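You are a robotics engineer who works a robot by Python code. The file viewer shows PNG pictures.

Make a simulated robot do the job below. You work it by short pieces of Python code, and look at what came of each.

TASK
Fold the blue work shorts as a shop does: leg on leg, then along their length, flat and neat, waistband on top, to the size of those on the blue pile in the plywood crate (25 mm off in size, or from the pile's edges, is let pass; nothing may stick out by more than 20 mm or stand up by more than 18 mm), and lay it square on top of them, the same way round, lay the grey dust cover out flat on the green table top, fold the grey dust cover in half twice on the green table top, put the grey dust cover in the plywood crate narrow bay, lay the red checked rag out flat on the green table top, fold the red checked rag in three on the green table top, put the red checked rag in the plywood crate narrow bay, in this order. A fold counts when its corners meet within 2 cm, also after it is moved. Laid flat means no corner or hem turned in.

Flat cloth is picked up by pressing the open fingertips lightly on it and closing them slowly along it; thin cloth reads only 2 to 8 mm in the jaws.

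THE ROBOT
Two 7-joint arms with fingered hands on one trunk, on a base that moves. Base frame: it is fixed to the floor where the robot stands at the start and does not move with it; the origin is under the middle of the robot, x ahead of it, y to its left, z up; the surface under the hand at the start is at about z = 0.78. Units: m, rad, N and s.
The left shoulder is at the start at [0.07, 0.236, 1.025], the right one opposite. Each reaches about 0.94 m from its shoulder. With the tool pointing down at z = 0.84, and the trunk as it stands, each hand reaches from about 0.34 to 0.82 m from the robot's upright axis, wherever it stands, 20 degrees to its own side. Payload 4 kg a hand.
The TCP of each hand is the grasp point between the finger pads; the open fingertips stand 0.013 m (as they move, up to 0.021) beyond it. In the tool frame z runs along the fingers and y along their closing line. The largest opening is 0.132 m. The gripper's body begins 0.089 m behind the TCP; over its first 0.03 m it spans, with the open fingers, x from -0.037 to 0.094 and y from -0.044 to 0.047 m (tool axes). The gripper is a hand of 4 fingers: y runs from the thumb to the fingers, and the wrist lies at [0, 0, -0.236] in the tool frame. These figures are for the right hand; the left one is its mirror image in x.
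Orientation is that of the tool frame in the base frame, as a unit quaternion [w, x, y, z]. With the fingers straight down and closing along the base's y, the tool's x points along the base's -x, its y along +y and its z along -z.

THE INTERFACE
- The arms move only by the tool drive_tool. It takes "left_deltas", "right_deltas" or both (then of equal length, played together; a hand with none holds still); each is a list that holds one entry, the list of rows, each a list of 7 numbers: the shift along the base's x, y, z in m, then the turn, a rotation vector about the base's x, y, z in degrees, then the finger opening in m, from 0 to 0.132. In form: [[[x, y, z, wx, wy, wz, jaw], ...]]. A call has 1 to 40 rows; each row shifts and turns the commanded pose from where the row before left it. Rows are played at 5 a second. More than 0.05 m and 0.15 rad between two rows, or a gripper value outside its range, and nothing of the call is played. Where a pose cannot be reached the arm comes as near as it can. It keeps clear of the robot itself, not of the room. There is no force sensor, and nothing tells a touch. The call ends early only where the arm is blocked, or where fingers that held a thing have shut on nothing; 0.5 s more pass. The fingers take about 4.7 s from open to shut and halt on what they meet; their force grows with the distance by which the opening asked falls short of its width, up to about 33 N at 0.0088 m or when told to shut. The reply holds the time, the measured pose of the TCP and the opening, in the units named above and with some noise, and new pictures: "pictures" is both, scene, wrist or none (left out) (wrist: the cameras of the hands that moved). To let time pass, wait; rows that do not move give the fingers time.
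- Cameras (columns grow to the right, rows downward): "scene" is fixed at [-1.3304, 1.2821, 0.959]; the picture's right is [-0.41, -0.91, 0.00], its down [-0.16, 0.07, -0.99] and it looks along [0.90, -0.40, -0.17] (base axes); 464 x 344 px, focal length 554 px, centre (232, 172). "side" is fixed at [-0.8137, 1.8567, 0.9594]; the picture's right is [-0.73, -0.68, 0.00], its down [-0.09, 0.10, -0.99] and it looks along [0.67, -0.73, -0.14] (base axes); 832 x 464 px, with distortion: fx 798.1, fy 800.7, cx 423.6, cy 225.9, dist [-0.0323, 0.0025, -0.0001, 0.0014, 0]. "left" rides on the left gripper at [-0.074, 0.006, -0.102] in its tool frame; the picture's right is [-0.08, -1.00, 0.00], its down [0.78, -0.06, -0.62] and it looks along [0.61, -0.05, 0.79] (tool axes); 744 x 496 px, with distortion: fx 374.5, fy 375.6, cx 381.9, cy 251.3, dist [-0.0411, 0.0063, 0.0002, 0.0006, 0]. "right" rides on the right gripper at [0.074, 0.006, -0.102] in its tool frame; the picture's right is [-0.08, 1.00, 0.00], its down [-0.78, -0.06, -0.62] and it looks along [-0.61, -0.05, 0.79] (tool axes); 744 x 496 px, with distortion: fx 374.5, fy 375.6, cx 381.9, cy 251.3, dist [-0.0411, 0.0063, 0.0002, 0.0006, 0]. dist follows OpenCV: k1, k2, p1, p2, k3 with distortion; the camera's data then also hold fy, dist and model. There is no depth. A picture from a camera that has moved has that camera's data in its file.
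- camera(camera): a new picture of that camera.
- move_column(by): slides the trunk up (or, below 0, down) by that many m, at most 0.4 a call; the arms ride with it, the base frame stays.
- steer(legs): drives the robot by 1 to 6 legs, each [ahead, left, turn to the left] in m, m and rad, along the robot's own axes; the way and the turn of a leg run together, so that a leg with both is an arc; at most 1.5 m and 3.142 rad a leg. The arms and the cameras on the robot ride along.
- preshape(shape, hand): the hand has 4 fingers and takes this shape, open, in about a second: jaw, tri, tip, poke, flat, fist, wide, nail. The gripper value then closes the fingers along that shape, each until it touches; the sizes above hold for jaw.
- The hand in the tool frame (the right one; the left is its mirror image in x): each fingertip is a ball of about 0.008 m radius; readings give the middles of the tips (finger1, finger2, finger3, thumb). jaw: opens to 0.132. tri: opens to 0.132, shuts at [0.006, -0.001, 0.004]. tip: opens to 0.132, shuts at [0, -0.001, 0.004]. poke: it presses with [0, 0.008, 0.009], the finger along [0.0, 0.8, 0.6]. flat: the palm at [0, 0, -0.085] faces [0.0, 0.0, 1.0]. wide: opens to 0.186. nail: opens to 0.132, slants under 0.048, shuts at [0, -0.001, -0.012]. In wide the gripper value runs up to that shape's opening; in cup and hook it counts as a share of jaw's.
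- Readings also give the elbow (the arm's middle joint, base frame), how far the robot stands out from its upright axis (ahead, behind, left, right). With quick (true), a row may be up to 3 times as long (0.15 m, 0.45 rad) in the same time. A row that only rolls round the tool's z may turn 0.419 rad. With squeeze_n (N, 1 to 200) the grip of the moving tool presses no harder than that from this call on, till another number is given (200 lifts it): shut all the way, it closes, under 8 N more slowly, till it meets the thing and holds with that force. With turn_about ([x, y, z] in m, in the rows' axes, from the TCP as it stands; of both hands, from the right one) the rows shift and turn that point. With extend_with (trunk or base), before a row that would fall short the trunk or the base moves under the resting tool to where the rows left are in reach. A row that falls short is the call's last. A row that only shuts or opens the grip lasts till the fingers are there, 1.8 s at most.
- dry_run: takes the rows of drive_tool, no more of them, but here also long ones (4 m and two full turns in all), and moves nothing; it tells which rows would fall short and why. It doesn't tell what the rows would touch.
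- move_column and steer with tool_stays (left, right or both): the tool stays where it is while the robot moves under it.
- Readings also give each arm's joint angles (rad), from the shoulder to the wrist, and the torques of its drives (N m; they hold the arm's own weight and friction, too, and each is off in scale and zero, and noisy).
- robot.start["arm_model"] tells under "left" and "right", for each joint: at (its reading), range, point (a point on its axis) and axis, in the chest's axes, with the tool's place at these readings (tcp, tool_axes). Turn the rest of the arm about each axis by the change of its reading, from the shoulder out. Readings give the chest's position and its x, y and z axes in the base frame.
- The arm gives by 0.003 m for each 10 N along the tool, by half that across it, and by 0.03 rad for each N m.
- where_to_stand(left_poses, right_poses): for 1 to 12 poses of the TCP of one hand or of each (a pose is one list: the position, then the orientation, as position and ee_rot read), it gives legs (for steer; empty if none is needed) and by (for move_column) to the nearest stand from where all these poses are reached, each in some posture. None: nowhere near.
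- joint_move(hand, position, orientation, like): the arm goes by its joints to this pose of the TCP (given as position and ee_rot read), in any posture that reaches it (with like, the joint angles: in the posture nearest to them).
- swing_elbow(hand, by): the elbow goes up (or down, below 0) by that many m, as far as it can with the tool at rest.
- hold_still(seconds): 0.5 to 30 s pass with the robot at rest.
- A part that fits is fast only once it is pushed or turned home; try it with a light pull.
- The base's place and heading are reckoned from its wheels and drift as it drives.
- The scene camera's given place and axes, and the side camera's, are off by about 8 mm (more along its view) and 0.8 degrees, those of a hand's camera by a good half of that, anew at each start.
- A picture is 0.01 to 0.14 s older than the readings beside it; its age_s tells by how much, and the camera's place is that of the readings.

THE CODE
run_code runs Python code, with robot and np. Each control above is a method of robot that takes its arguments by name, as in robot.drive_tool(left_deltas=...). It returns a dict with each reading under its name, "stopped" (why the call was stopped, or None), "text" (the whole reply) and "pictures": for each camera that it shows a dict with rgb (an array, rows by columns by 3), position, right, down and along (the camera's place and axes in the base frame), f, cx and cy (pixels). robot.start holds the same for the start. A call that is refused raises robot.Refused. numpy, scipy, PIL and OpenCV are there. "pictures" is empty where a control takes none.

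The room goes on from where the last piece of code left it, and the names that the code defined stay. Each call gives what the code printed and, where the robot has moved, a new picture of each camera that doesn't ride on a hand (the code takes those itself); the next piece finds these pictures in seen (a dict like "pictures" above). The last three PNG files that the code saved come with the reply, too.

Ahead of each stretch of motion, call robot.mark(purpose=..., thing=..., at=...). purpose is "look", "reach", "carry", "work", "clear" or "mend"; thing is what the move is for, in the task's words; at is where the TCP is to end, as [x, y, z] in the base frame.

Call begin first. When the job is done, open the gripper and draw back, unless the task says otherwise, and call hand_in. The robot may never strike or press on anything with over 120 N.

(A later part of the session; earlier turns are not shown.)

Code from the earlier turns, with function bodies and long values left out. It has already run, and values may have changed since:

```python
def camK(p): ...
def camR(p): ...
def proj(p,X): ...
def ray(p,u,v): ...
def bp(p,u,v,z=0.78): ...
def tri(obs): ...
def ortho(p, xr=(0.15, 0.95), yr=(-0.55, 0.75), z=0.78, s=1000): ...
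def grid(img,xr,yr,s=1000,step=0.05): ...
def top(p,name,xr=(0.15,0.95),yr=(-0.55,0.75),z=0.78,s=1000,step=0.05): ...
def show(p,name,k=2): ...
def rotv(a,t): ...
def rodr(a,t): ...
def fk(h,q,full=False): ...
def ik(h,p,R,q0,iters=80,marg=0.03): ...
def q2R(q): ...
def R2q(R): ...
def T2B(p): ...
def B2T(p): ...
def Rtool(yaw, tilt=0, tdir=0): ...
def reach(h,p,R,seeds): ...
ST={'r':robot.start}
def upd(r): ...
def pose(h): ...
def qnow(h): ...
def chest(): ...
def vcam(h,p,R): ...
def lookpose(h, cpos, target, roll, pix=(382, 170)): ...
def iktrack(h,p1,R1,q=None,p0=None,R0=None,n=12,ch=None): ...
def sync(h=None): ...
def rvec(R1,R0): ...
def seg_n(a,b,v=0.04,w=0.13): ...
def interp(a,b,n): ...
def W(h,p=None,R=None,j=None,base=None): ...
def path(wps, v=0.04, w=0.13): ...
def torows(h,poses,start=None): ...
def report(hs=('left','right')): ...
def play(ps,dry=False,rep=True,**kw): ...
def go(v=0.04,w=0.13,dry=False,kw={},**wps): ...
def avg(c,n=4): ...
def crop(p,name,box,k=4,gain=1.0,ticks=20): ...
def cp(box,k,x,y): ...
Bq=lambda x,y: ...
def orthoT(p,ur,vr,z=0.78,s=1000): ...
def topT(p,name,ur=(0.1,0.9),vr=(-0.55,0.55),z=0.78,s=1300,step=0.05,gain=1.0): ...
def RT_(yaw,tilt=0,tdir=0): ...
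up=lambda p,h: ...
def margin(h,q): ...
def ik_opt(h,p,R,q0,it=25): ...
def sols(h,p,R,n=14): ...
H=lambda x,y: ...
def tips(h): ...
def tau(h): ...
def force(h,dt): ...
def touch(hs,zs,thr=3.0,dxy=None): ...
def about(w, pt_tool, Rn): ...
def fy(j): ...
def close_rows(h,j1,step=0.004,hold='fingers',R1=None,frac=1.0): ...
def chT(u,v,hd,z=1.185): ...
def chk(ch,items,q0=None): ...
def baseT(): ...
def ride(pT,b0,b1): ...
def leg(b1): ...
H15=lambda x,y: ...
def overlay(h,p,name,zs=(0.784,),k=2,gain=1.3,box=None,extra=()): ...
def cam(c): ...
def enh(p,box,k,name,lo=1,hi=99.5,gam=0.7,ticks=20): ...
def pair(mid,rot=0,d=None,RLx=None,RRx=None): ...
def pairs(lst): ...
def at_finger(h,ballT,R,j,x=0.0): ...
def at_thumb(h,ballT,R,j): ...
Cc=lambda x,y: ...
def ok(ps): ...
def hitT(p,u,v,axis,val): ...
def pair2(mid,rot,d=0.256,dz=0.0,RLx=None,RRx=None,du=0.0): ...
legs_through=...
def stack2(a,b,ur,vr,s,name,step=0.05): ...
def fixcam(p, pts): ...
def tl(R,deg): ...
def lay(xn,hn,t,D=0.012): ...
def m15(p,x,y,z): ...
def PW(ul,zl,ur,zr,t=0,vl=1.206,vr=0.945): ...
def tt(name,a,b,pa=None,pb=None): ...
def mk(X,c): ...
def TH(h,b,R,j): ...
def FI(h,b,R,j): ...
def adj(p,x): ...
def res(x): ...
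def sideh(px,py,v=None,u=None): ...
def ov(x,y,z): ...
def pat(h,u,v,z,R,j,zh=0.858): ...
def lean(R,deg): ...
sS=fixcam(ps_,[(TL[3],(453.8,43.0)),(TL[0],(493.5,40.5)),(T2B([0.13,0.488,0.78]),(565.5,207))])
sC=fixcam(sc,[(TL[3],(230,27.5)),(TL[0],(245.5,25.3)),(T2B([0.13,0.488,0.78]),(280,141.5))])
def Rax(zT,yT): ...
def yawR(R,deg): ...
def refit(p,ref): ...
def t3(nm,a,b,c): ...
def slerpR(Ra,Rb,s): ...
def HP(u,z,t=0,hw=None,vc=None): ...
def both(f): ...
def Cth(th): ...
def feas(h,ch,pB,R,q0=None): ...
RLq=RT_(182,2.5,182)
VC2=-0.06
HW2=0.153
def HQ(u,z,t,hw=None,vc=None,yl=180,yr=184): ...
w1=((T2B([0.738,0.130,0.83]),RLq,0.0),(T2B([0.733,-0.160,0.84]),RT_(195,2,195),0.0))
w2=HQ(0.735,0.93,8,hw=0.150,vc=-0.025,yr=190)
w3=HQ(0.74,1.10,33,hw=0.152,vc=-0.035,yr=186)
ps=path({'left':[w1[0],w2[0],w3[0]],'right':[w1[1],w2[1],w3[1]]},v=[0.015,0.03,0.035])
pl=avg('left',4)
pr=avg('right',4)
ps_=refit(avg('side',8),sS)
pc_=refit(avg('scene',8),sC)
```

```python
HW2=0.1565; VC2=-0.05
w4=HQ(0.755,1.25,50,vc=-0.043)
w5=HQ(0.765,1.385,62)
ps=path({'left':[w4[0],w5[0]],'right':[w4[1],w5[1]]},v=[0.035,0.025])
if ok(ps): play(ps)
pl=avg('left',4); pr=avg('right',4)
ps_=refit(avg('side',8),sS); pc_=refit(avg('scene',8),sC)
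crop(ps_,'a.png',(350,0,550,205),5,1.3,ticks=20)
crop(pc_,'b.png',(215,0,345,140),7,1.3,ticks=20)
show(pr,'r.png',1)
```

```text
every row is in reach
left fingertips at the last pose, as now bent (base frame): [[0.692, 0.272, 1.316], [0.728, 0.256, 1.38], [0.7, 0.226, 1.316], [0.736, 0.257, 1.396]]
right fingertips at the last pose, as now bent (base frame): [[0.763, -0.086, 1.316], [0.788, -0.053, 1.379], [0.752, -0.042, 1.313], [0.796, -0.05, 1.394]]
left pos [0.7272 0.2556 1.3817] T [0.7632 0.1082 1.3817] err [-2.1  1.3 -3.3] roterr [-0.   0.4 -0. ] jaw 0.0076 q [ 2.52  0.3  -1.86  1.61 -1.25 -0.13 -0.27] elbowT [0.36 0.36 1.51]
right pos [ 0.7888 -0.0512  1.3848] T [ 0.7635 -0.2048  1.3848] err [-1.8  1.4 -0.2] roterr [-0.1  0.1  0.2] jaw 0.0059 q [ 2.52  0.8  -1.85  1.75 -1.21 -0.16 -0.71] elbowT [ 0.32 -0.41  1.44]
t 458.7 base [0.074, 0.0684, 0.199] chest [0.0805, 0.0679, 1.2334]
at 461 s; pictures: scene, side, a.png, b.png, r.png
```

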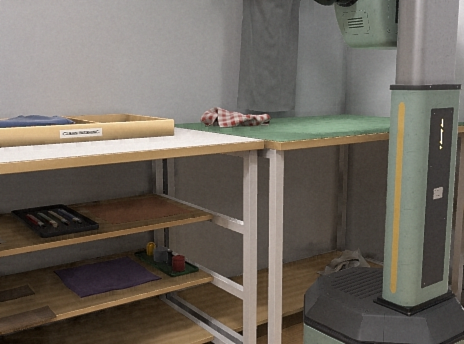

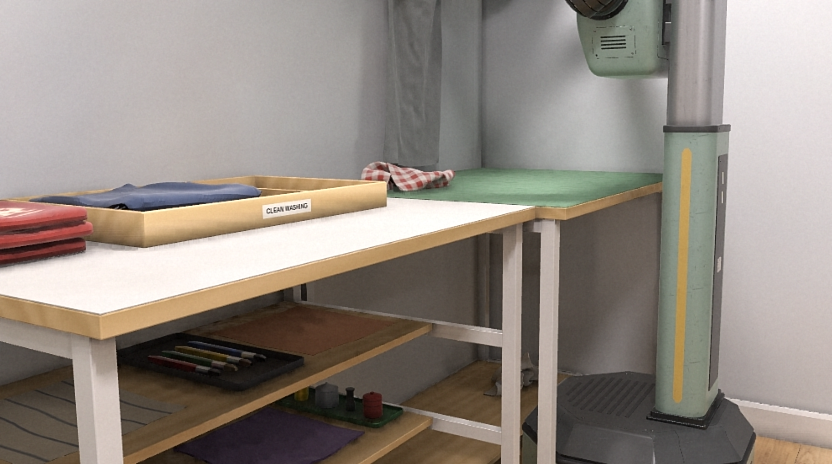

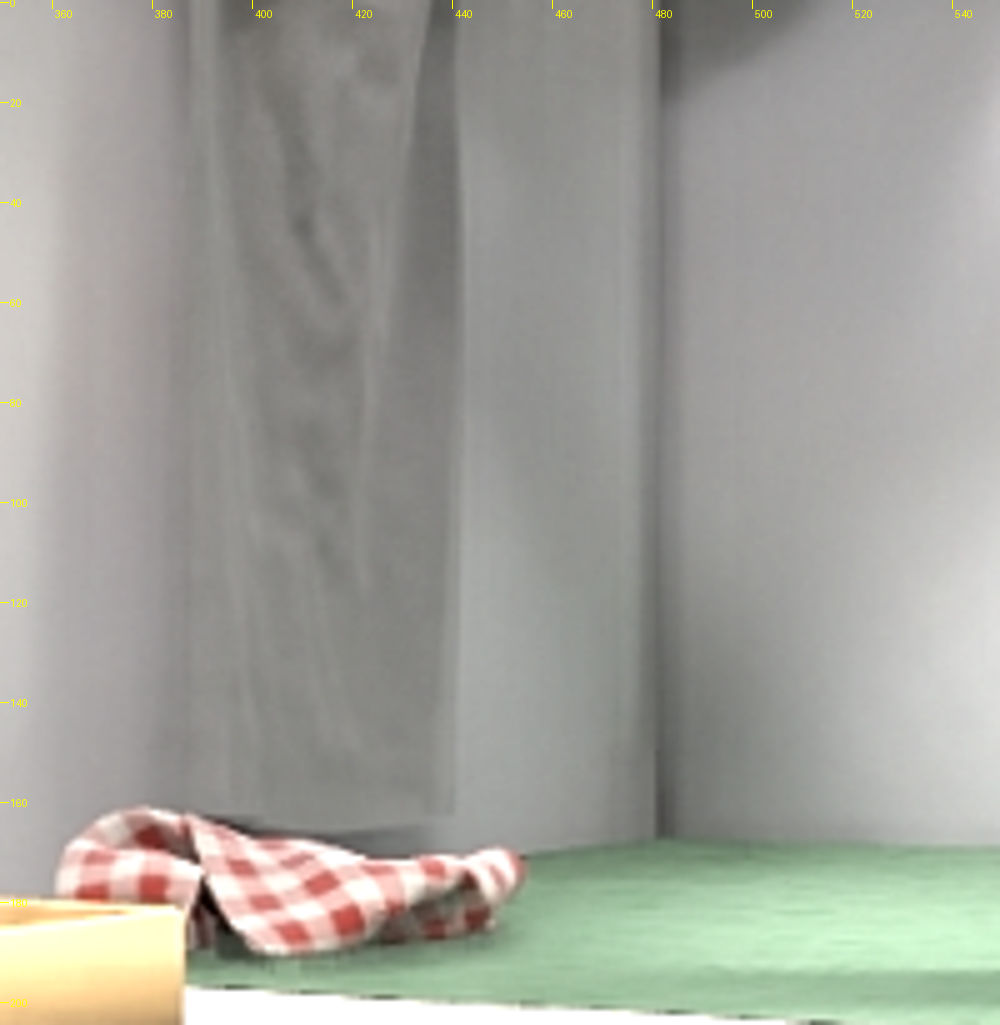

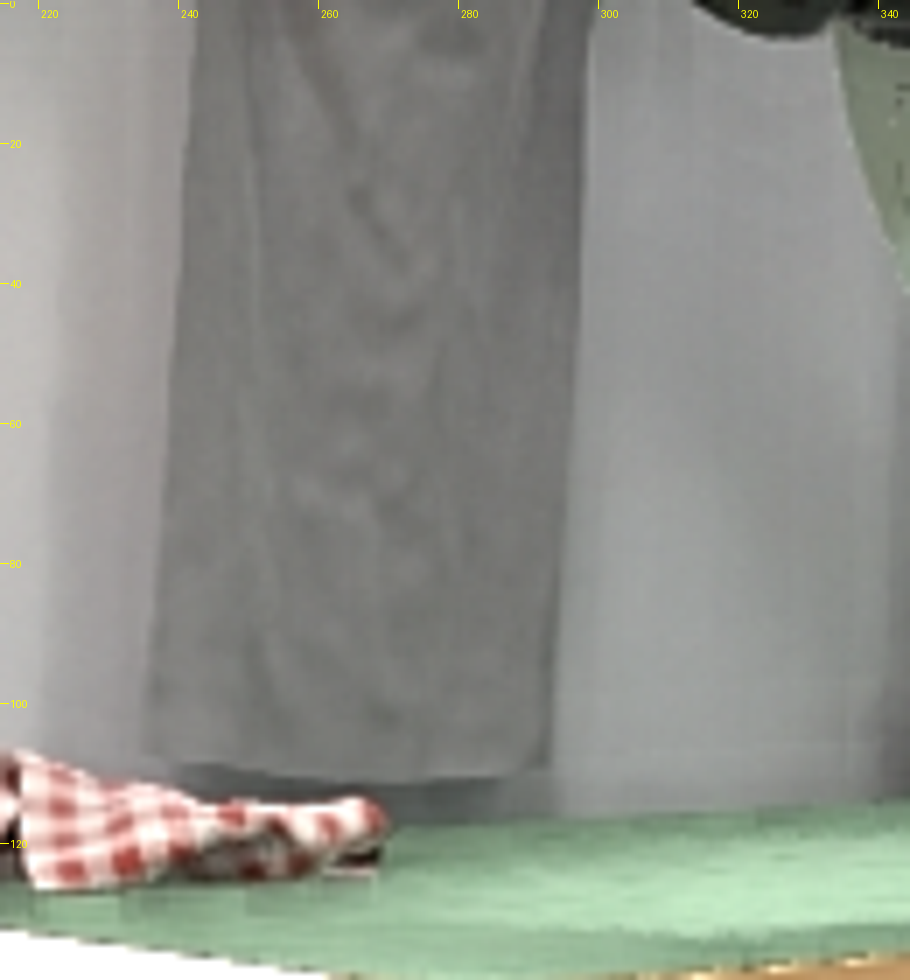

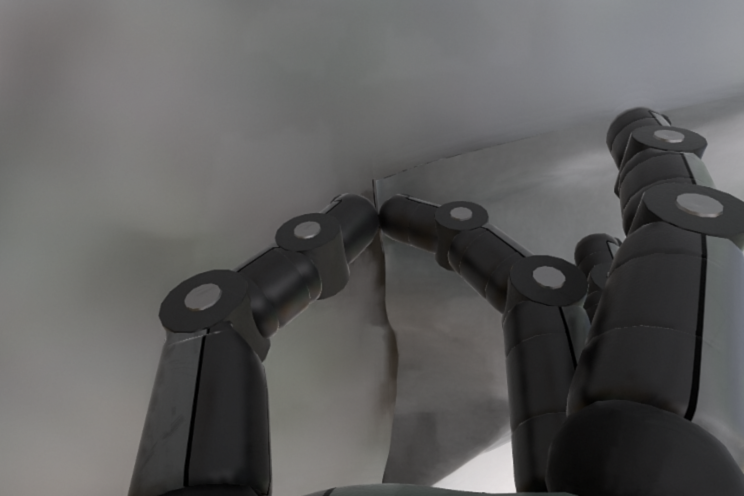

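```python
def on_u(p,x,y,u):
    a=B2T(bp(p,x,y,0.80)); o=B2T(p['position']); d=a-o; s=(u-o[0])/d[0]; return (o+s*d).round(3)
for n,p,x,y in [('sL',ps_,388,162),('sM',ps_,415,166),('sR',ps_,440,163),('cL',pc_,235,108),('cM',pc_,272,111),('cR',pc_,293,108.5)]:
    print(n,on_u(p,x,y,0.765))
enh(ps_,(410,60,460,175),8,'a.png',lo=1,hi=90,gam=1.0,ticks=10)
enh(pc_,(270,40,310,118),12,'b.png',lo=1,hi=90,gam=1.0,ticks=10)
pr=avg('right',8); enh(pr,(330,140,470,300),6,'r.png',lo=1,hi=99,gam=0.8)
```

```text
sL [0.765 0.154 0.835]
sM [0.765 0.012 0.815]
sR [ 0.765 -0.134  0.815]
cL [0.765 0.174 0.833]
cM [ 0.765 -0.023  0.812]
cR [ 0.765 -0.143  0.817]
at 462 s; pictures: a.png, b.png, r.png
```

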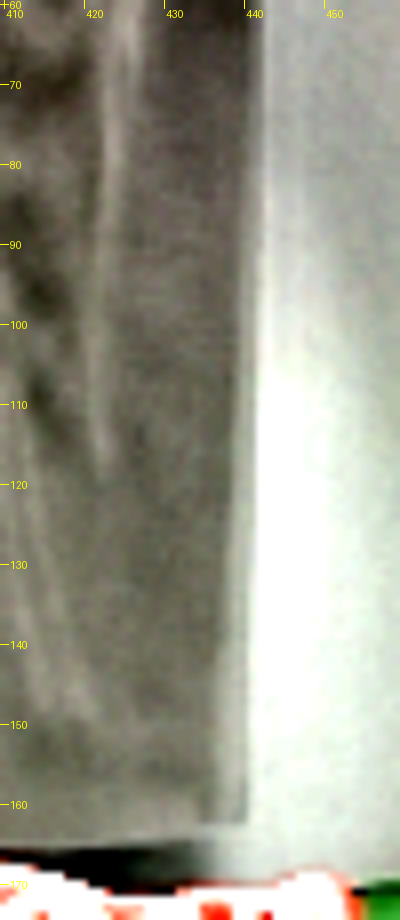

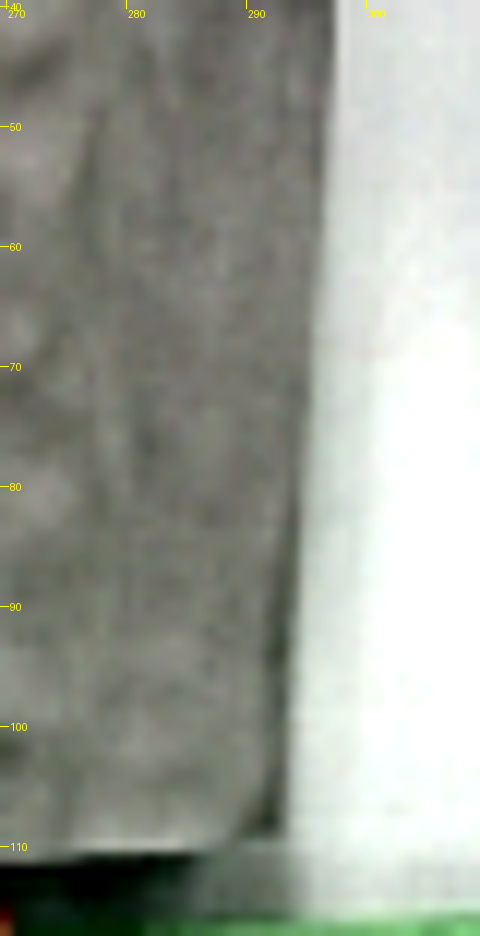

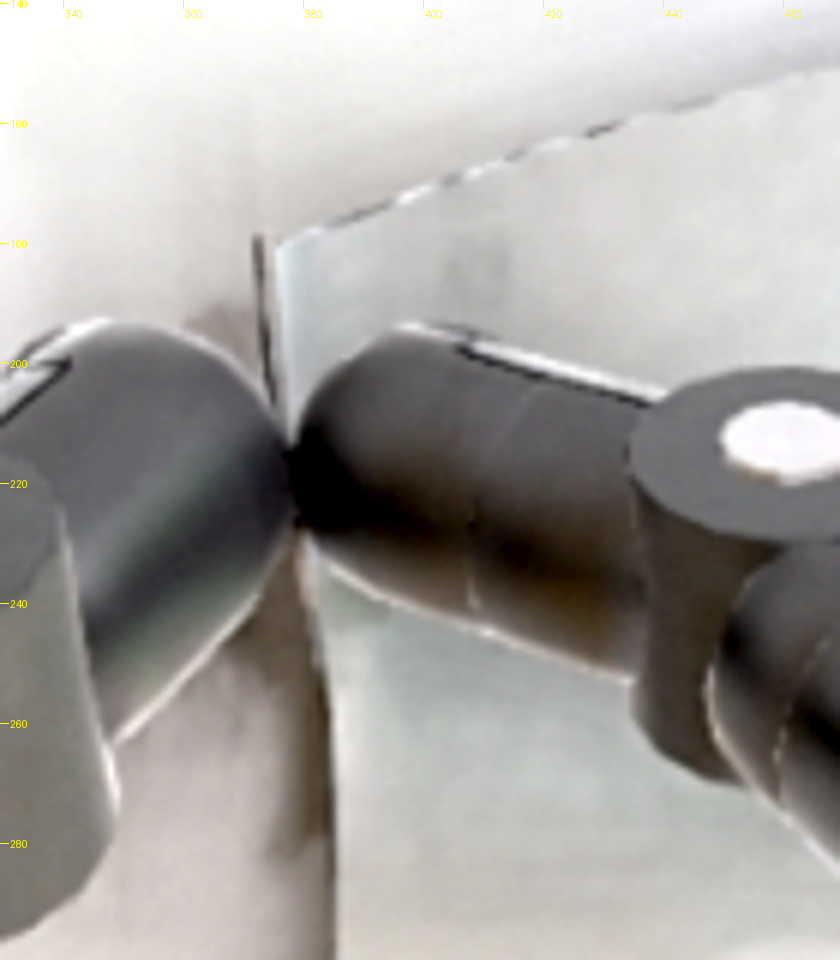

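```python
for n,p in (('side',ps_),('scene',pc_)):
    print(n,np.round(proj(p,T2B([0.7381,0.1184,1.1021])),1),np.round(proj(p,T2B([0.7384,-0.1868,1.1009])),1))
print('seen side (394,63) (446,68); scene (245,42) (300,44)')
ps_=refit(avg('side',6),sS); pc_=refit(avg('scene',6),sC)
crop(pc_,'b.png',(215,0,345,140),5,1.3,ticks=20)
```

```text
side [401.6  62.3] [455.2  67.7]
scene [249.4  40. ] [305.1  42.3]
seen side (394,63) (446,68); scene (245,42) (300,44)
at 462 s; pictures: b.png
```

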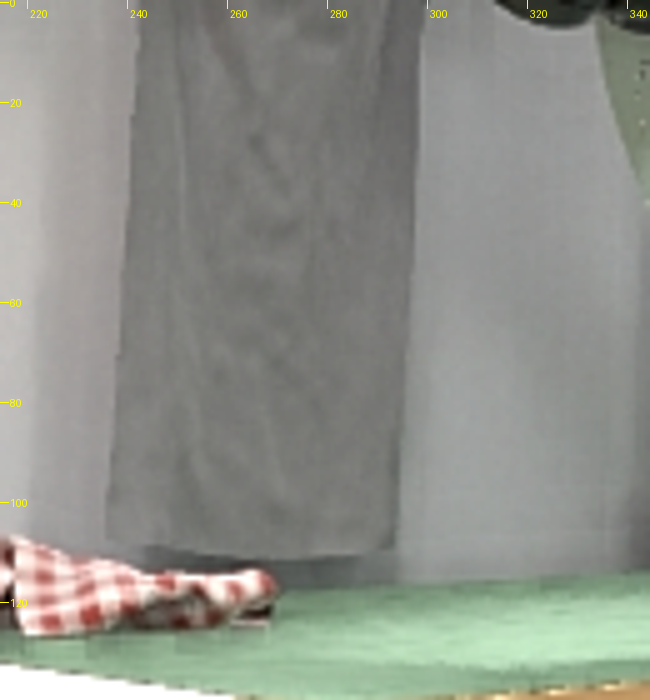

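```python
from scipy.optimize import brentq
Lc=0.566
def dist_for(h,k=0.25):
    f=lambda s: s+np.sqrt(h*h+2*(k*s+0.004)*h)-Lc
    s=brentq(f,0,Lc); a=k*s+0.004
    return s+a*np.arccosh(1+h/a), s
for h in (0.54,0.5,0.45,0.4,0.3,0.2,0.1,0.05,0.012): print(h,np.round(dist_for(h),3))
HW2=0.1545; VC2=-0.078
def HL(u,z,t,dl=0.018,**k):
    a,b=HQ(u,z,t,**k); 
    ang=np.radians(min(90,max(0,90*(z-0.79)/0.3)))   # direction of the cloth at the hands
    return ((a[0]+T2B([dl*np.cos(ang),0,0])*[1,1,0]+[0,0,-dl*np.sin(ang)],a[1],0.0),b)
UF=0.74
W_=[HL(0.779,1.375,62),HL(0.775,1.346,60),HL(0.735,1.338,60),HL(UF-dist_for(0.52)[0],0.783+0.52,60),HL(UF-dist_for(0.47)[0],0.783+0.47,58)]
for w in W_: print(B2T(w[0][0]).round(3),B2T(w[1][0]).round(3))
robot.mark(purpose='work',thing='grey dust cover',at=list(T2B([0.18,-0.078,0.80])))
ps=path({'left':[w[0] for w in W_],'right':[w[1] for w in W_]},v=[0.008,0.008,0.01,0.015,0.02])
print(len(ps['left']))
if ok(ps): play(ps)
ps_=refit(avg('side',6),sS); pc_=refit(avg('scene',6),sC)
crop(ps_,'a.png',(350,0,550,205),4,1.3,ticks=20)
crop(pc_,'b.png',(215,0,345,140),6,1.3,ticks=20)
```

```text
0.54 [0.059 0.018]
0.5 [0.118 0.05 ]
0.45 [0.185 0.09 ]
0.4 [0.247 0.131]
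0.3 [0.358 0.213]
0.2 [0.451 0.299]
0.1 [0.525 0.392]
0.05 [0.551 0.447]
0.012 [0.564 0.509]
[0.779 0.076 1.357] [ 0.779 -0.232  1.375]
[0.775 0.077 1.328] [ 0.775 -0.232  1.346]
[0.735 0.076 1.32 ] [ 0.735 -0.232  1.338]
[0.651 0.076 1.285] [ 0.651 -0.232  1.303]
[0.581 0.076 1.235] [ 0.581 -0.232  1.253]
27
right hand would fall short: row 27 (row 27: joint 4, 5 at its end (1 is at the shoulder); short by 0.008 m and 0.0 rad; the last pose is in reach with the trunk moved by -0.05 m; with extend_with the robot looks for a place from which the rows are in reach)
left fingertips at the last pose, as now bent (base frame): [[0.513, 0.205, 1.169], [0.554, 0.19, 1.23], [0.521, 0.16, 1.169], [0.562, 0.192, 1.245]]
right fingertips at the last pose, as now bent (base frame): [[0.583, -0.149, 1.186], [0.613, -0.115, 1.246], [0.572, -0.105, 1.183], [0.621, -0.112, 1.261]]
at 462 s; pictures: scene, side, a.png, b.png
```

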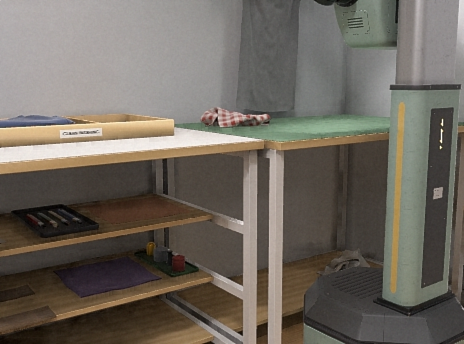

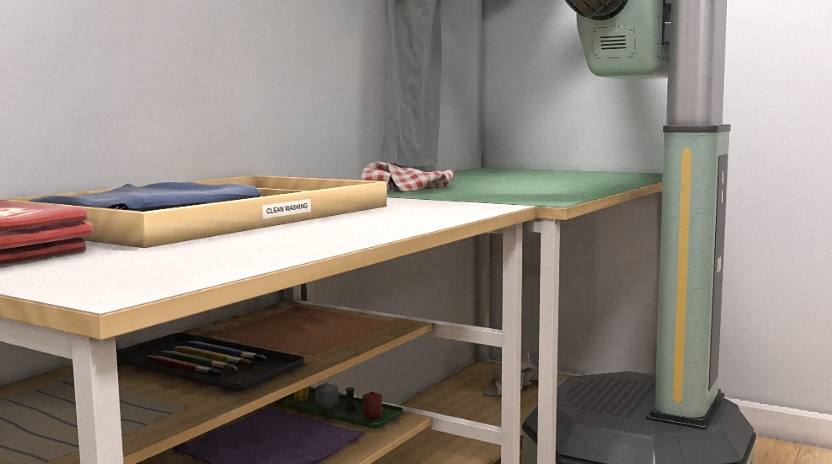

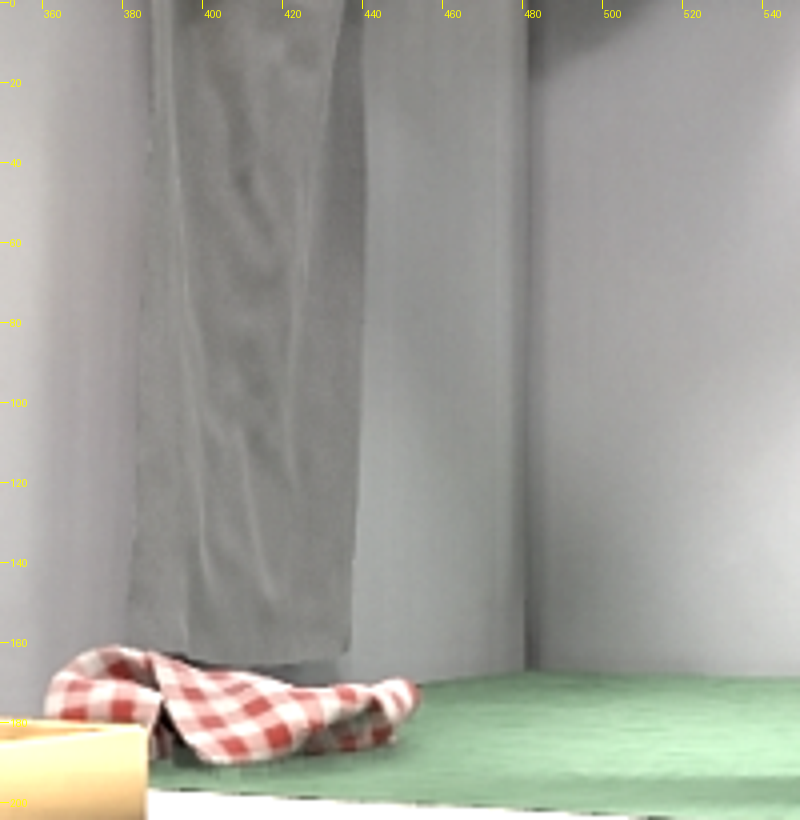

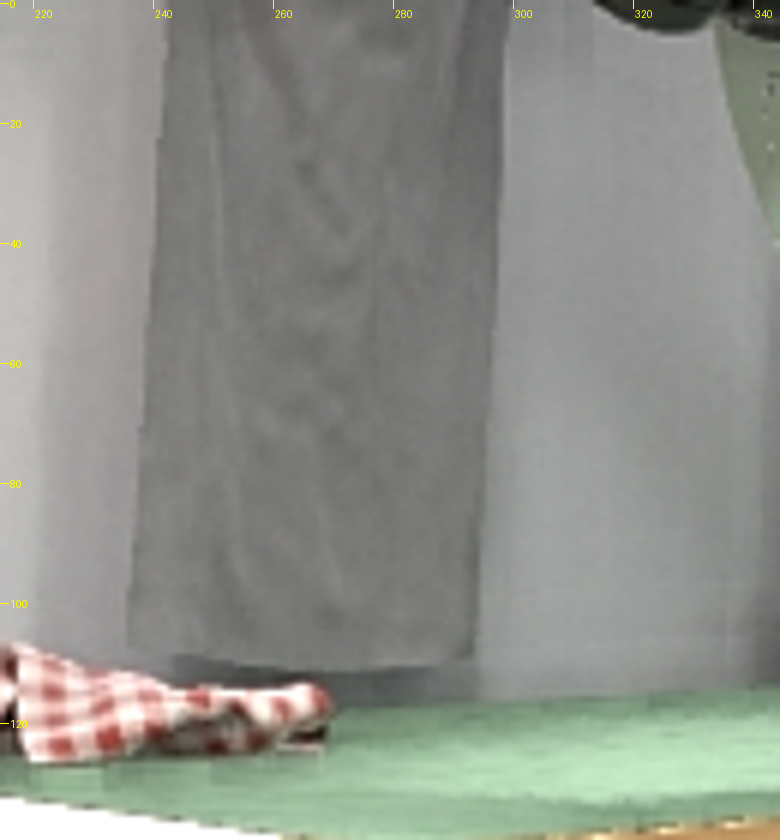

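```python
W_=W_[:4]+[HL(UF-dist_for(0.50)[0],0.783+0.50,60)]
ps=path({'left':[w[0] for w in W_],'right':[w[1] for w in W_]},v=[0.008,0.008,0.01,0.015,0.015])
if ok(ps): play(ps)
ps_=refit(avg('side',6),sS); pc_=refit(avg('scene',6),sC)
crop(ps_,'a.png',(350,0,550,205),4,1.3,ticks=20)
crop(pc_,'b.png',(215,0,345,140),6,1.3,ticks=20)
```

```text
every row is in reach
left fingertips at the last pose, as now bent (base frame): [[0.556, 0.213, 1.198], [0.594, 0.198, 1.26], [0.563, 0.168, 1.197], [0.602, 0.199, 1.276]]
right fingertips at the last pose, as now bent (base frame): [[0.625, -0.141, 1.215], [0.653, -0.107, 1.276], [0.615, -0.096, 1.212], [0.662, -0.104, 1.291]]
STOPPED: stopped in row 24 (right hand): the arm was blocked; the commanded pose is now the measured one
t: 467.9
left_position: [0.6147, 0.2107, 1.2825]
left_ee_rot: [-0.386, 0.672, -0.548, 0.317]
left_gripper_width: 0.0076
left_shape: tip
left_fingertips: [[-0.023, 0.0763, 0.0038], [0.0006, 0.0052, 0.0033], [0.0229, 0.0774, 0.0028], [0.0, -0.0107, 0.0023]]
left_joint angles: [2.665, 0.232, -1.885, 2.105, -1.292, -0.113, 0.279]
left_joint torques: [12.18, 3.43, 4.88, -7.0, -0.44, -0.95, -0.05]
left_elbow: [0.2532, 0.3951, 1.5359]
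right_position: [0.6742, -0.0857, 1.2986]
right_ee_rot: [-0.375, 0.693, -0.518, 0.334]
right_gripper_width: 0.0059
right_shape: tip
right_fingertips: [[0.0232, 0.0775, 0.0039], [-0.0008, 0.0057, 0.0033], [-0.0233, 0.0781, 0.0047], [-0.0005, -0.0105, 0.0032]]
right_joint angles: [2.597, 1.101, -1.815, 2.3, -1.367, -0.188, -0.469]
right_joint torques: [11.43, -6.28, 6.19, -3.15, 0.75, -1.02, -0.01]
right_elbow: [0.349, -0.42, 1.3871]
left joints allow a turn about the tool's z of: [3.316, -2.618]
right joints allow a turn about the tool's z of: [3.491, -2.443]
trunk travel left (down, up): [-0.713, 0.227]
robot x, y, heading: [0.0732, 0.0646, 0.196]
stands out: [0.58, 0.29, 0.37, 0.59]
chest position: [0.0802, 0.0777, 1.2332]
chest axes: [[0.9808, 0.1949, -0.0043], [-0.195, 0.9808, -0.0075], [0.0028, 0.0082, 1.0]]
stopped in row 24 (right hand): the arm was blocked; the commanded pose is now the measured one
left pos [0.6147 0.2107 1.2825] T [0.6441 0.0862 1.2825] err [19.7 13.8 17.5] roterr [-0.2  0.1  0.2] jaw 0.0076 q [ 2.66  0.23 -1.88  2.1  -1.29 -0.11  0.28] elbowT [0.33 0.34 1.54]
right pos [ 0.6742 -0.0857  1.2986] T [ 0.6443 -0.2161  1.2986] err [18.6 20.4 15.6] roterr [-0.7 -0.4  0.7] jaw 0.0059 q [ 2.6   1.1  -1.82  2.3  -1.37 -0.19 -0.47] elbowT [ 0.26 -0.48  1.39]
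t 467.9 base [0.0732, 0.0646, 0.196] chest [0.0802, 0.0777, 1.2332]
at 470 s; pictures: scene, side, a.png, b.png
```

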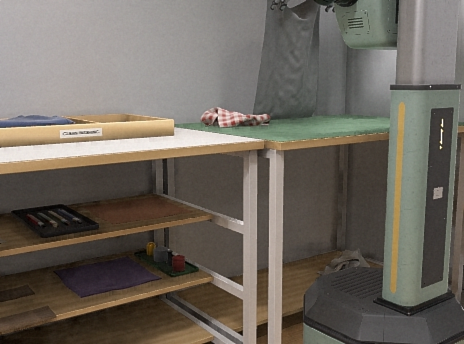

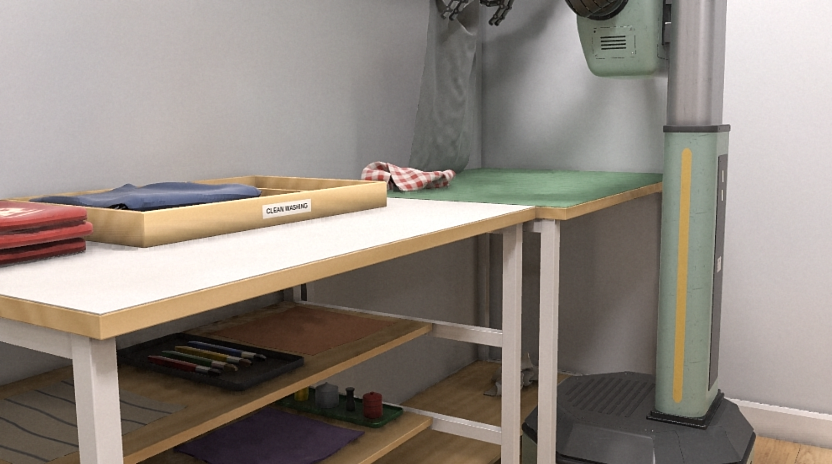

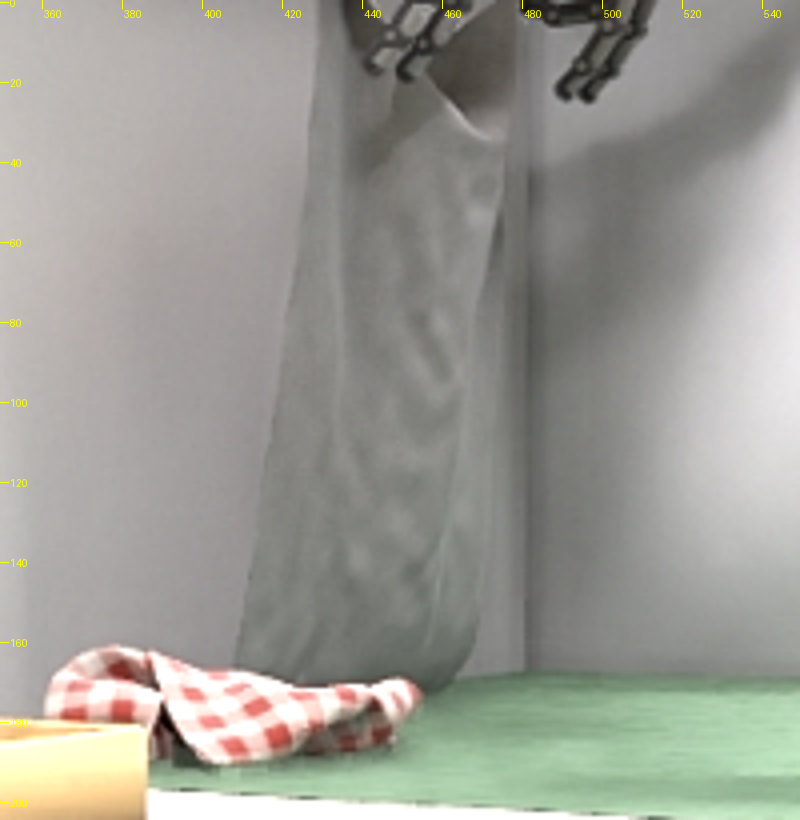

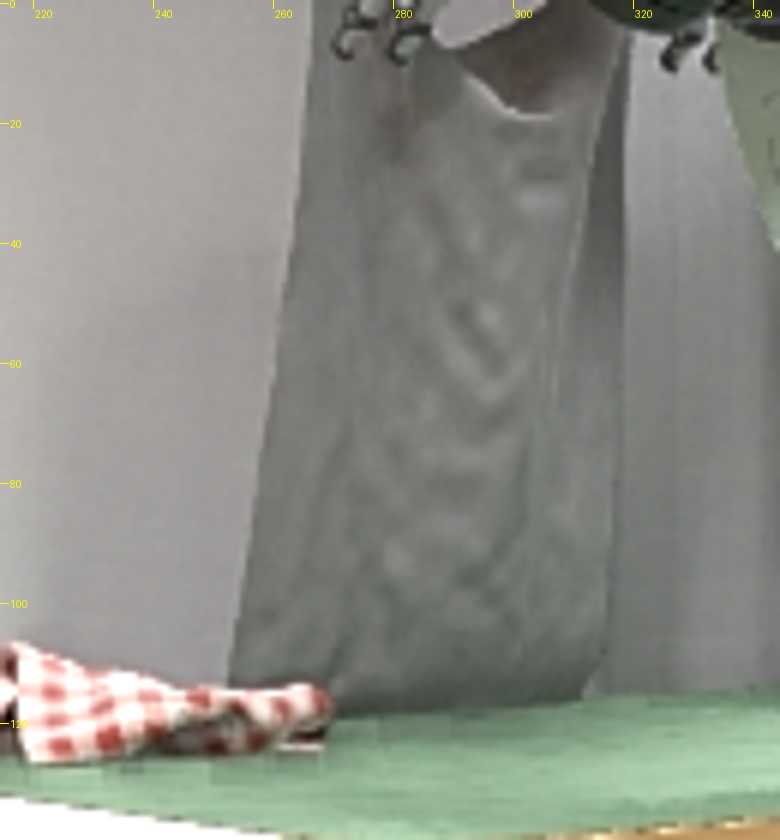

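```python
sync()
print(baseT())
robot.mark(purpose='mend',thing='grey dust cover',at=list(pose('right')[0]))
legs=legs_through([(-0.215,0.10,0.0)]); print(legs)
r=upd(robot.steer(legs=legs,tool_stays='both')); print(r['stopped']); sync(); report(); print(baseT(), r['chest axes'])
ps_=refit(avg('side',6),sS); pc_=refit(avg('scene',6),sC)
crop(ps_,'a.png',(350,0,550,205),4,1.3,ticks=20)
```

```text
(np.float64(0.09387031102308198), np.float64(0.060478878200821914), np.float64(-0.06085989830502214))
[[-0.30889127176064607, 0.03935707619504711, 0.0010622056078515526]]
None
left pos [0.6208 0.2017 1.2833] T [0.6483 0.0761 1.2833] err [0. 0. 0.] roterr [0. 0. 0.] jaw 0.0076 q [ 2.16 -0.15 -2.19  0.75 -0.88  0.04 -0.5 ] elbowT [0.15 0.25 1.41]
right pos [ 0.6781 -0.0822  1.2978] T [ 0.6488 -0.2135  1.2978] err [0. 0. 0.] roterr [0. 0. 0.] jaw 0.0059 q [ 2.15  0.58 -1.95  1.1  -0.83 -0.08 -1.1 ] elbowT [ 0.11 -0.31  1.39]
t 476.4 base [-0.2283, 0.0391, 0.194] chest [-0.224, 0.0437, 1.2347]
(np.float64(-0.21109483701104328), np.float64(0.08674479688881095), np.float64(-0.07321556307509525)) [[0.9809, 0.1947, -0.0043], [-0.1947, 0.9809, 0.0012], [0.0044, -0.0004, 1.0]]
at 477 s; pictures: scene, side, a.png
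```

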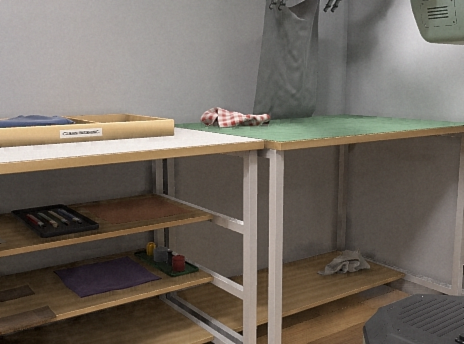

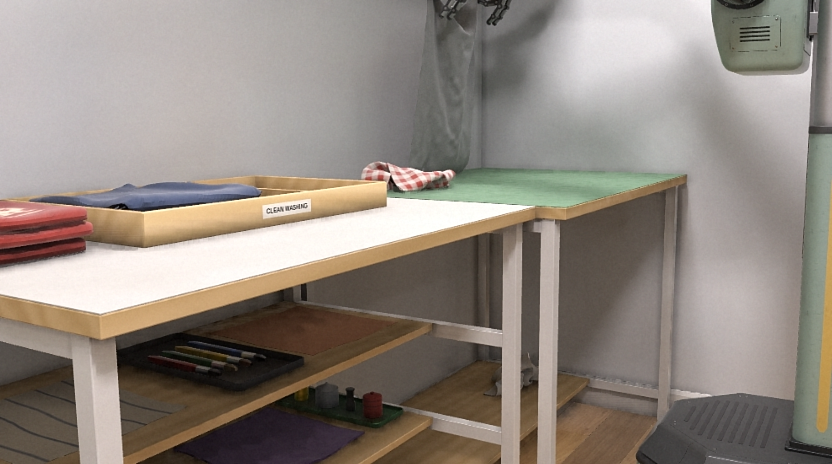

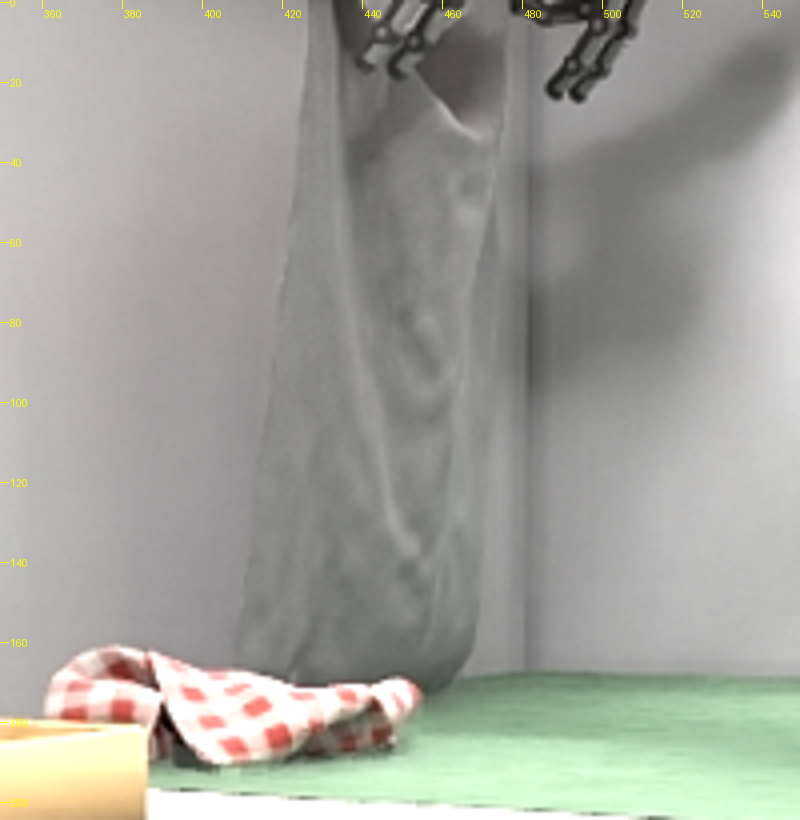

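```python
def elbows(ps,h='right',k=3):
    r=ST['r']; c=np.array(r['chest position']); Rc=np.array(r['chest axes']).T; q=qnow(h); out=[]
    for p,R,j in ps[h][k-1::k]+[ps[h][-1]]:
        q,e=ik_opt(h,Rc.T@(p-c),Rc.T@R,q); out.append(B2T(Rc@fk(h,q,True)[2][3]+c)[1])
    return np.round(out,3)
UF=0.745
hs_=[0.50,0.45,0.38,0.30,0.20]
ts_=[58,55,45,35,20]
W_=[HL(UF-dist_for(h)[0],0.783+h,t) for h,t in zip(hs_,ts_)]
ps=path({'left':[w[0] for w in W_],'right':[w[1] for w in W_]},v=0.025)
el=elbows(ps); print(el)
robot.mark(purpose='work',thing='grey dust cover',at=list(T2B([0.18,-0.078,0.80])))
if el.min()>-0.44 and ok(ps): play(ps)
ps_=refit(avg('side',6),sS); pc_=refit(avg('scene',6),sC)
crop(ps_,'a.png',(400,70,680,215),4,1.1,ticks=20)
pl=avg('left',4); pr=avg('right',4); show(pl,'l.png',1); show(pr,'r.png',1)
```

```text
[-0.357 -0.392 -0.409 -0.424 -0.437 -0.445 -0.45  -0.452]
at 477 s; pictures: a.png, l.png, r.png
```

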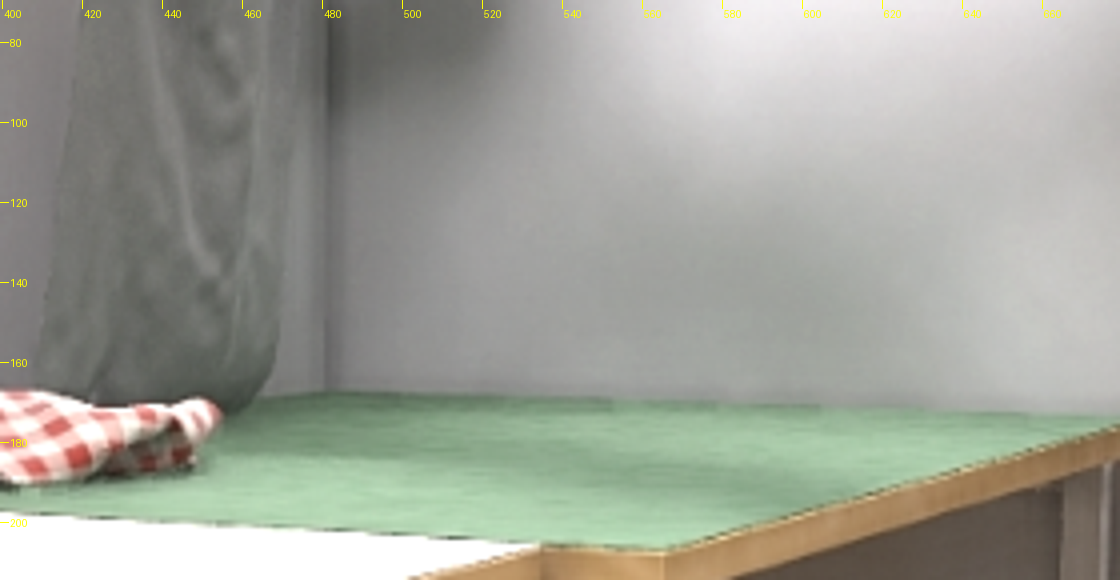

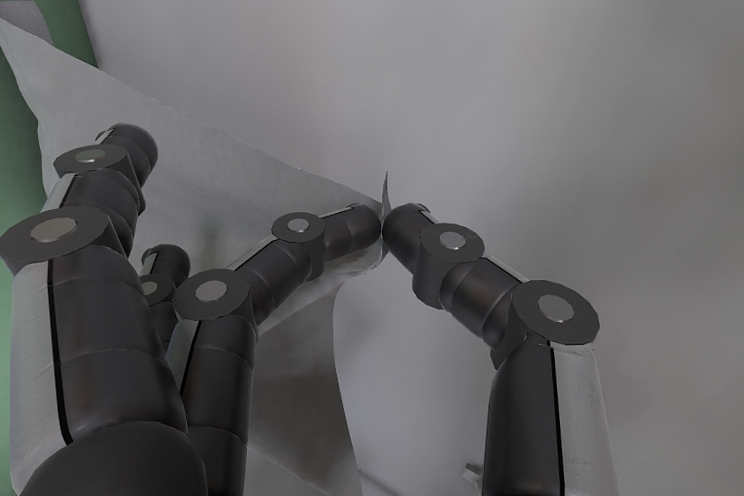

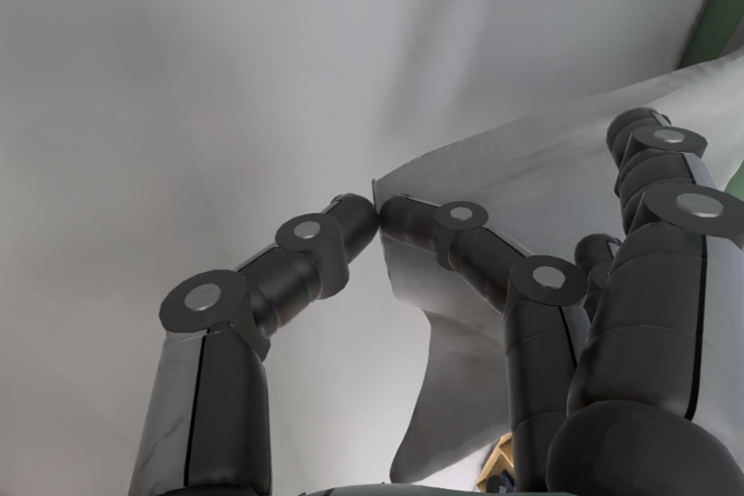

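```python
for (bu,bv,cz) in [(-0.211,0.087,1.235),(-0.211,0.087,1.36),(-0.25,0.14,1.235),(-0.25,0.14,1.32)]:
    ch=chT(bu,bv,0,cz); c,Rc=ch; o=[]
    for h_,t in [(0.5,58),(0.38,45),(0.2,20),(0.1,8),(0.012,-2.5)]:
        a,b=HL(UF-dist_for(h_)[0],0.783+h_,t)
        q,e,m=feas('right',ch,b[0],b[1]); ql,el_,ml=feas('left',ch,a[0],a[1])
        o.append(f"{B2T(Rc@fk('right',q,True)[2][3]+c)[1]:.3f}/{e:.3f}/{el_:.3f}/{ml:.2f}")
    print(bu,bv,cz,o)
enh(pl,(0,0,140,140),6,'l.png',lo=1,hi=99,gam=0.8); enh(pr,(644,0,744,220),4,'r.png',lo=1,hi=99,gam=0.8)
for (x,y) in [(55,47),(35,2),(0,2),(96,62)]: print(B2T(bp(pl,x,y,0.783)).round(3))
```

```text
-0.211 0.087 1.235 ['-0.343/0.000/0.000/0.37', '-0.418/0.000/0.000/0.36', '-0.452/0.000/0.000/0.40', '-0.455/0.000/0.000/0.40', '-0.441/0.000/0.000/0.41']
-0.211 0.087 1.36 ['-0.374/0.000/0.000/0.47', '-0.435/0.000/0.000/0.37', '-0.453/0.000/0.000/0.38', '-0.447/0.000/0.000/0.38', '-0.421/0.000/0.000/0.39']
-0.25 0.14 1.235 ['-0.266/0.000/0.011/0.03', '-0.368/0.000/0.000/0.33', '-0.406/0.000/0.000/0.35', '-0.410/0.000/0.000/0.35', '-0.395/0.000/0.000/0.34']
-0.25 0.14 1.32 ['-0.298/0.000/0.000/0.11', '-0.381/0.000/0.000/0.35', '-0.408/0.000/0.000/0.34', '-0.405/0.000/0.000/0.34', '-0.382/0.000/0.000/0.32']
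[0.774 0.05  0.783]
[0.771 0.094 0.783]
[0.741 0.095 0.783]
[0.812 0.029 0.783]
at 477 s; pictures: l.png, r.png
```

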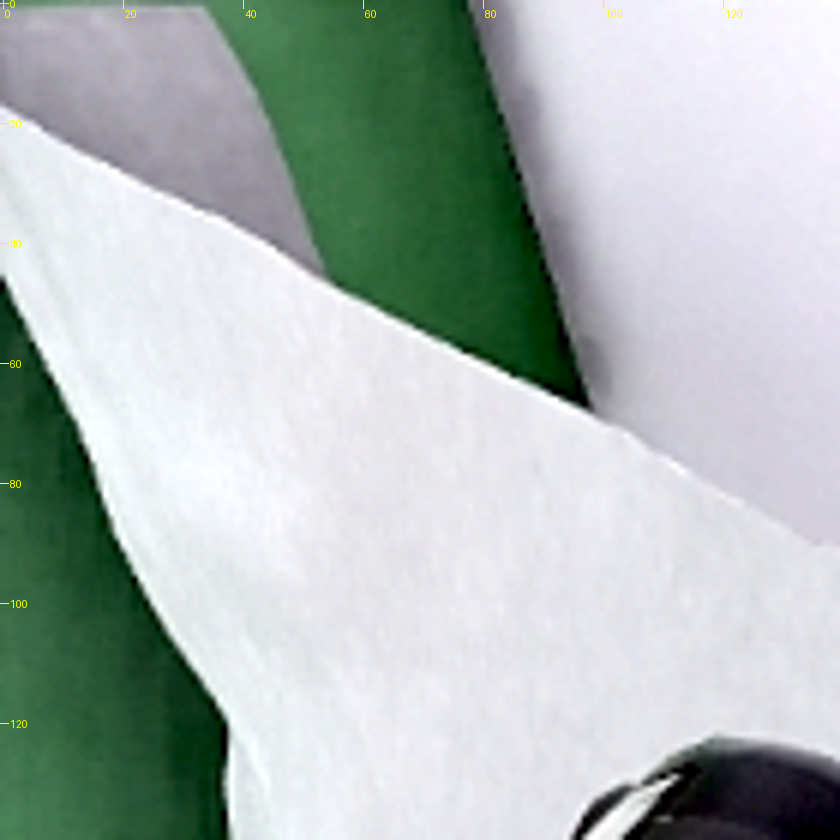

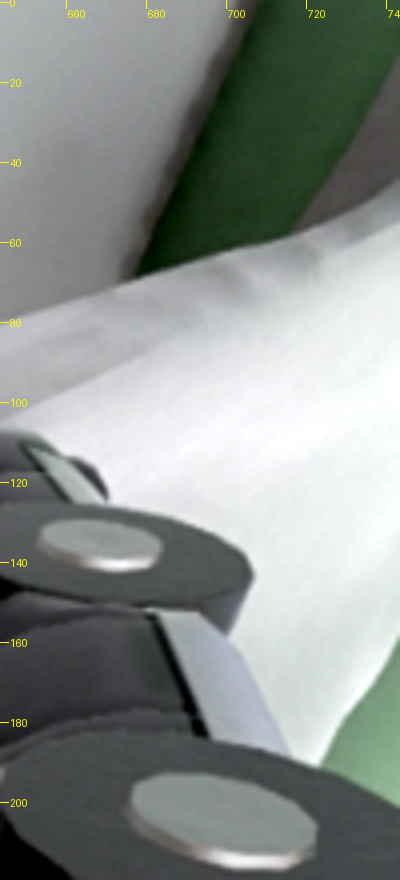

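```python
UF=0.762
W_=[HL(UF-dist_for(h)[0],0.783+h,t) for h,t in [(0.49,58),(0.44,53),(0.38,45)]]
ps=path({'left':[w[0] for w in W_],'right':[w[1] for w in W_]},v=0.025)
el=elbows(ps); print(el)
if el.min()>-0.43 and ok(ps):
    r=play(ps)
    if not r['stopped']:
        r=upd(robot.steer(legs=legs_through([(-0.24,0.15,0.0)]),tool_stays='both')); print(r['stopped']); sync(); print(baseT())
        W_=[HL(UF-dist_for(h)[0],0.783+h,t) for h,t in [(0.30,35),(0.20,20),(0.13,10)]]
        ps=path({'left':[w[0] for w in W_],'right':[w[1] for w in W_]},v=0.025)
        el=elbows(ps); print(el)
        if el.min()>-0.43 and ok(ps): play(ps)
ps_=refit(avg('side',6),sS); pc_=refit(avg('scene',6),sC)
crop(ps_,'a.png',(400,70,680,215),4,1.1,ticks=20)
pl=avg('left',4); pr=avg('right',4); show(pl,'l.png',1); show(pr,'r.png',1)
```

```text
[-0.355 -0.386 -0.406 -0.411]
every row is in reach
left fingertips at the last pose, as now bent (base frame): [[0.412, 0.185, 1.087], [0.465, 0.172, 1.138], [0.419, 0.139, 1.087], [0.476, 0.174, 1.152]]
right fingertips at the last pose, as now bent (base frame): [[0.483, -0.169, 1.106], [0.525, -0.132, 1.157], [0.472, -0.124, 1.104], [0.537, -0.128, 1.169]]
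left pos [0.4664 0.1717 1.1448] T [0.491  0.077  1.1448] err [-0.5  0.4 -0.2] roterr [ 0.  -0.  -0.1] jaw 0.0076 q [ 2.17  0.1  -1.97  1.5  -1.14 -0.16 -0.17] elbowT [0.15 0.33 1.42]
right pos [ 0.5275 -0.1309  1.1635] T [ 0.4916 -0.2317  1.1635] err [0.  0.8 0.5] roterr [-0.   0.  -0.1] jaw 0.0059 q [ 2.2   0.93 -1.95  1.74 -1.08 -0.18 -0.86] elbowT [ 0.05 -0.41  1.36]
t 480.0 base [-0.2282, 0.0392, 0.194] chest [-0.2242, 0.0434, 1.2357]
None
(np.float64(-0.2400133633156186), np.float64(0.15024218924764396), np.float64(-0.014787228503266192))
[-0.375 -0.387 -0.394 -0.397 -0.397 -0.397]
every row is in reach
left fingertips at the last pose, as now bent (base frame): [[0.174, 0.136, 0.885], [0.247, 0.128, 0.898], [0.181, 0.091, 0.886], [0.264, 0.131, 0.902]]
right fingertips at the last pose, as now bent (base frame): [[0.23, -0.22, 0.895], [0.293, -0.179, 0.908], [0.218, -0.176, 0.894], [0.309, -0.175, 0.911]]
left pos [0.252  0.1291 0.9023] T [0.2724 0.0772 0.9023] err [1.  0.9 0.1] roterr [ 0.2  0.1 -0.2] jaw 0.0074 q [ 1.81 -0.05 -1.94  1.56 -1.2   0.07  0.04] elbowT [0.16 0.34 1.31]
right pos [ 0.2987 -0.1779  0.9125] T [ 0.2581 -0.233   0.9125] err [ 1.3 -0.2 -0.5] roterr [-0.1 -0.3 -0.1] jaw 0.0059 q [ 1.98  1.18 -2.13  1.97 -1.22 -0.05 -0.88] elbowT [-0.02 -0.39  1.28]
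t 486.9 base [-0.2708, 0.0997, 0.204] chest [-0.265, 0.1, 1.235]
at 487 s; pictures: scene, side, a.png, l.png, r.png
```

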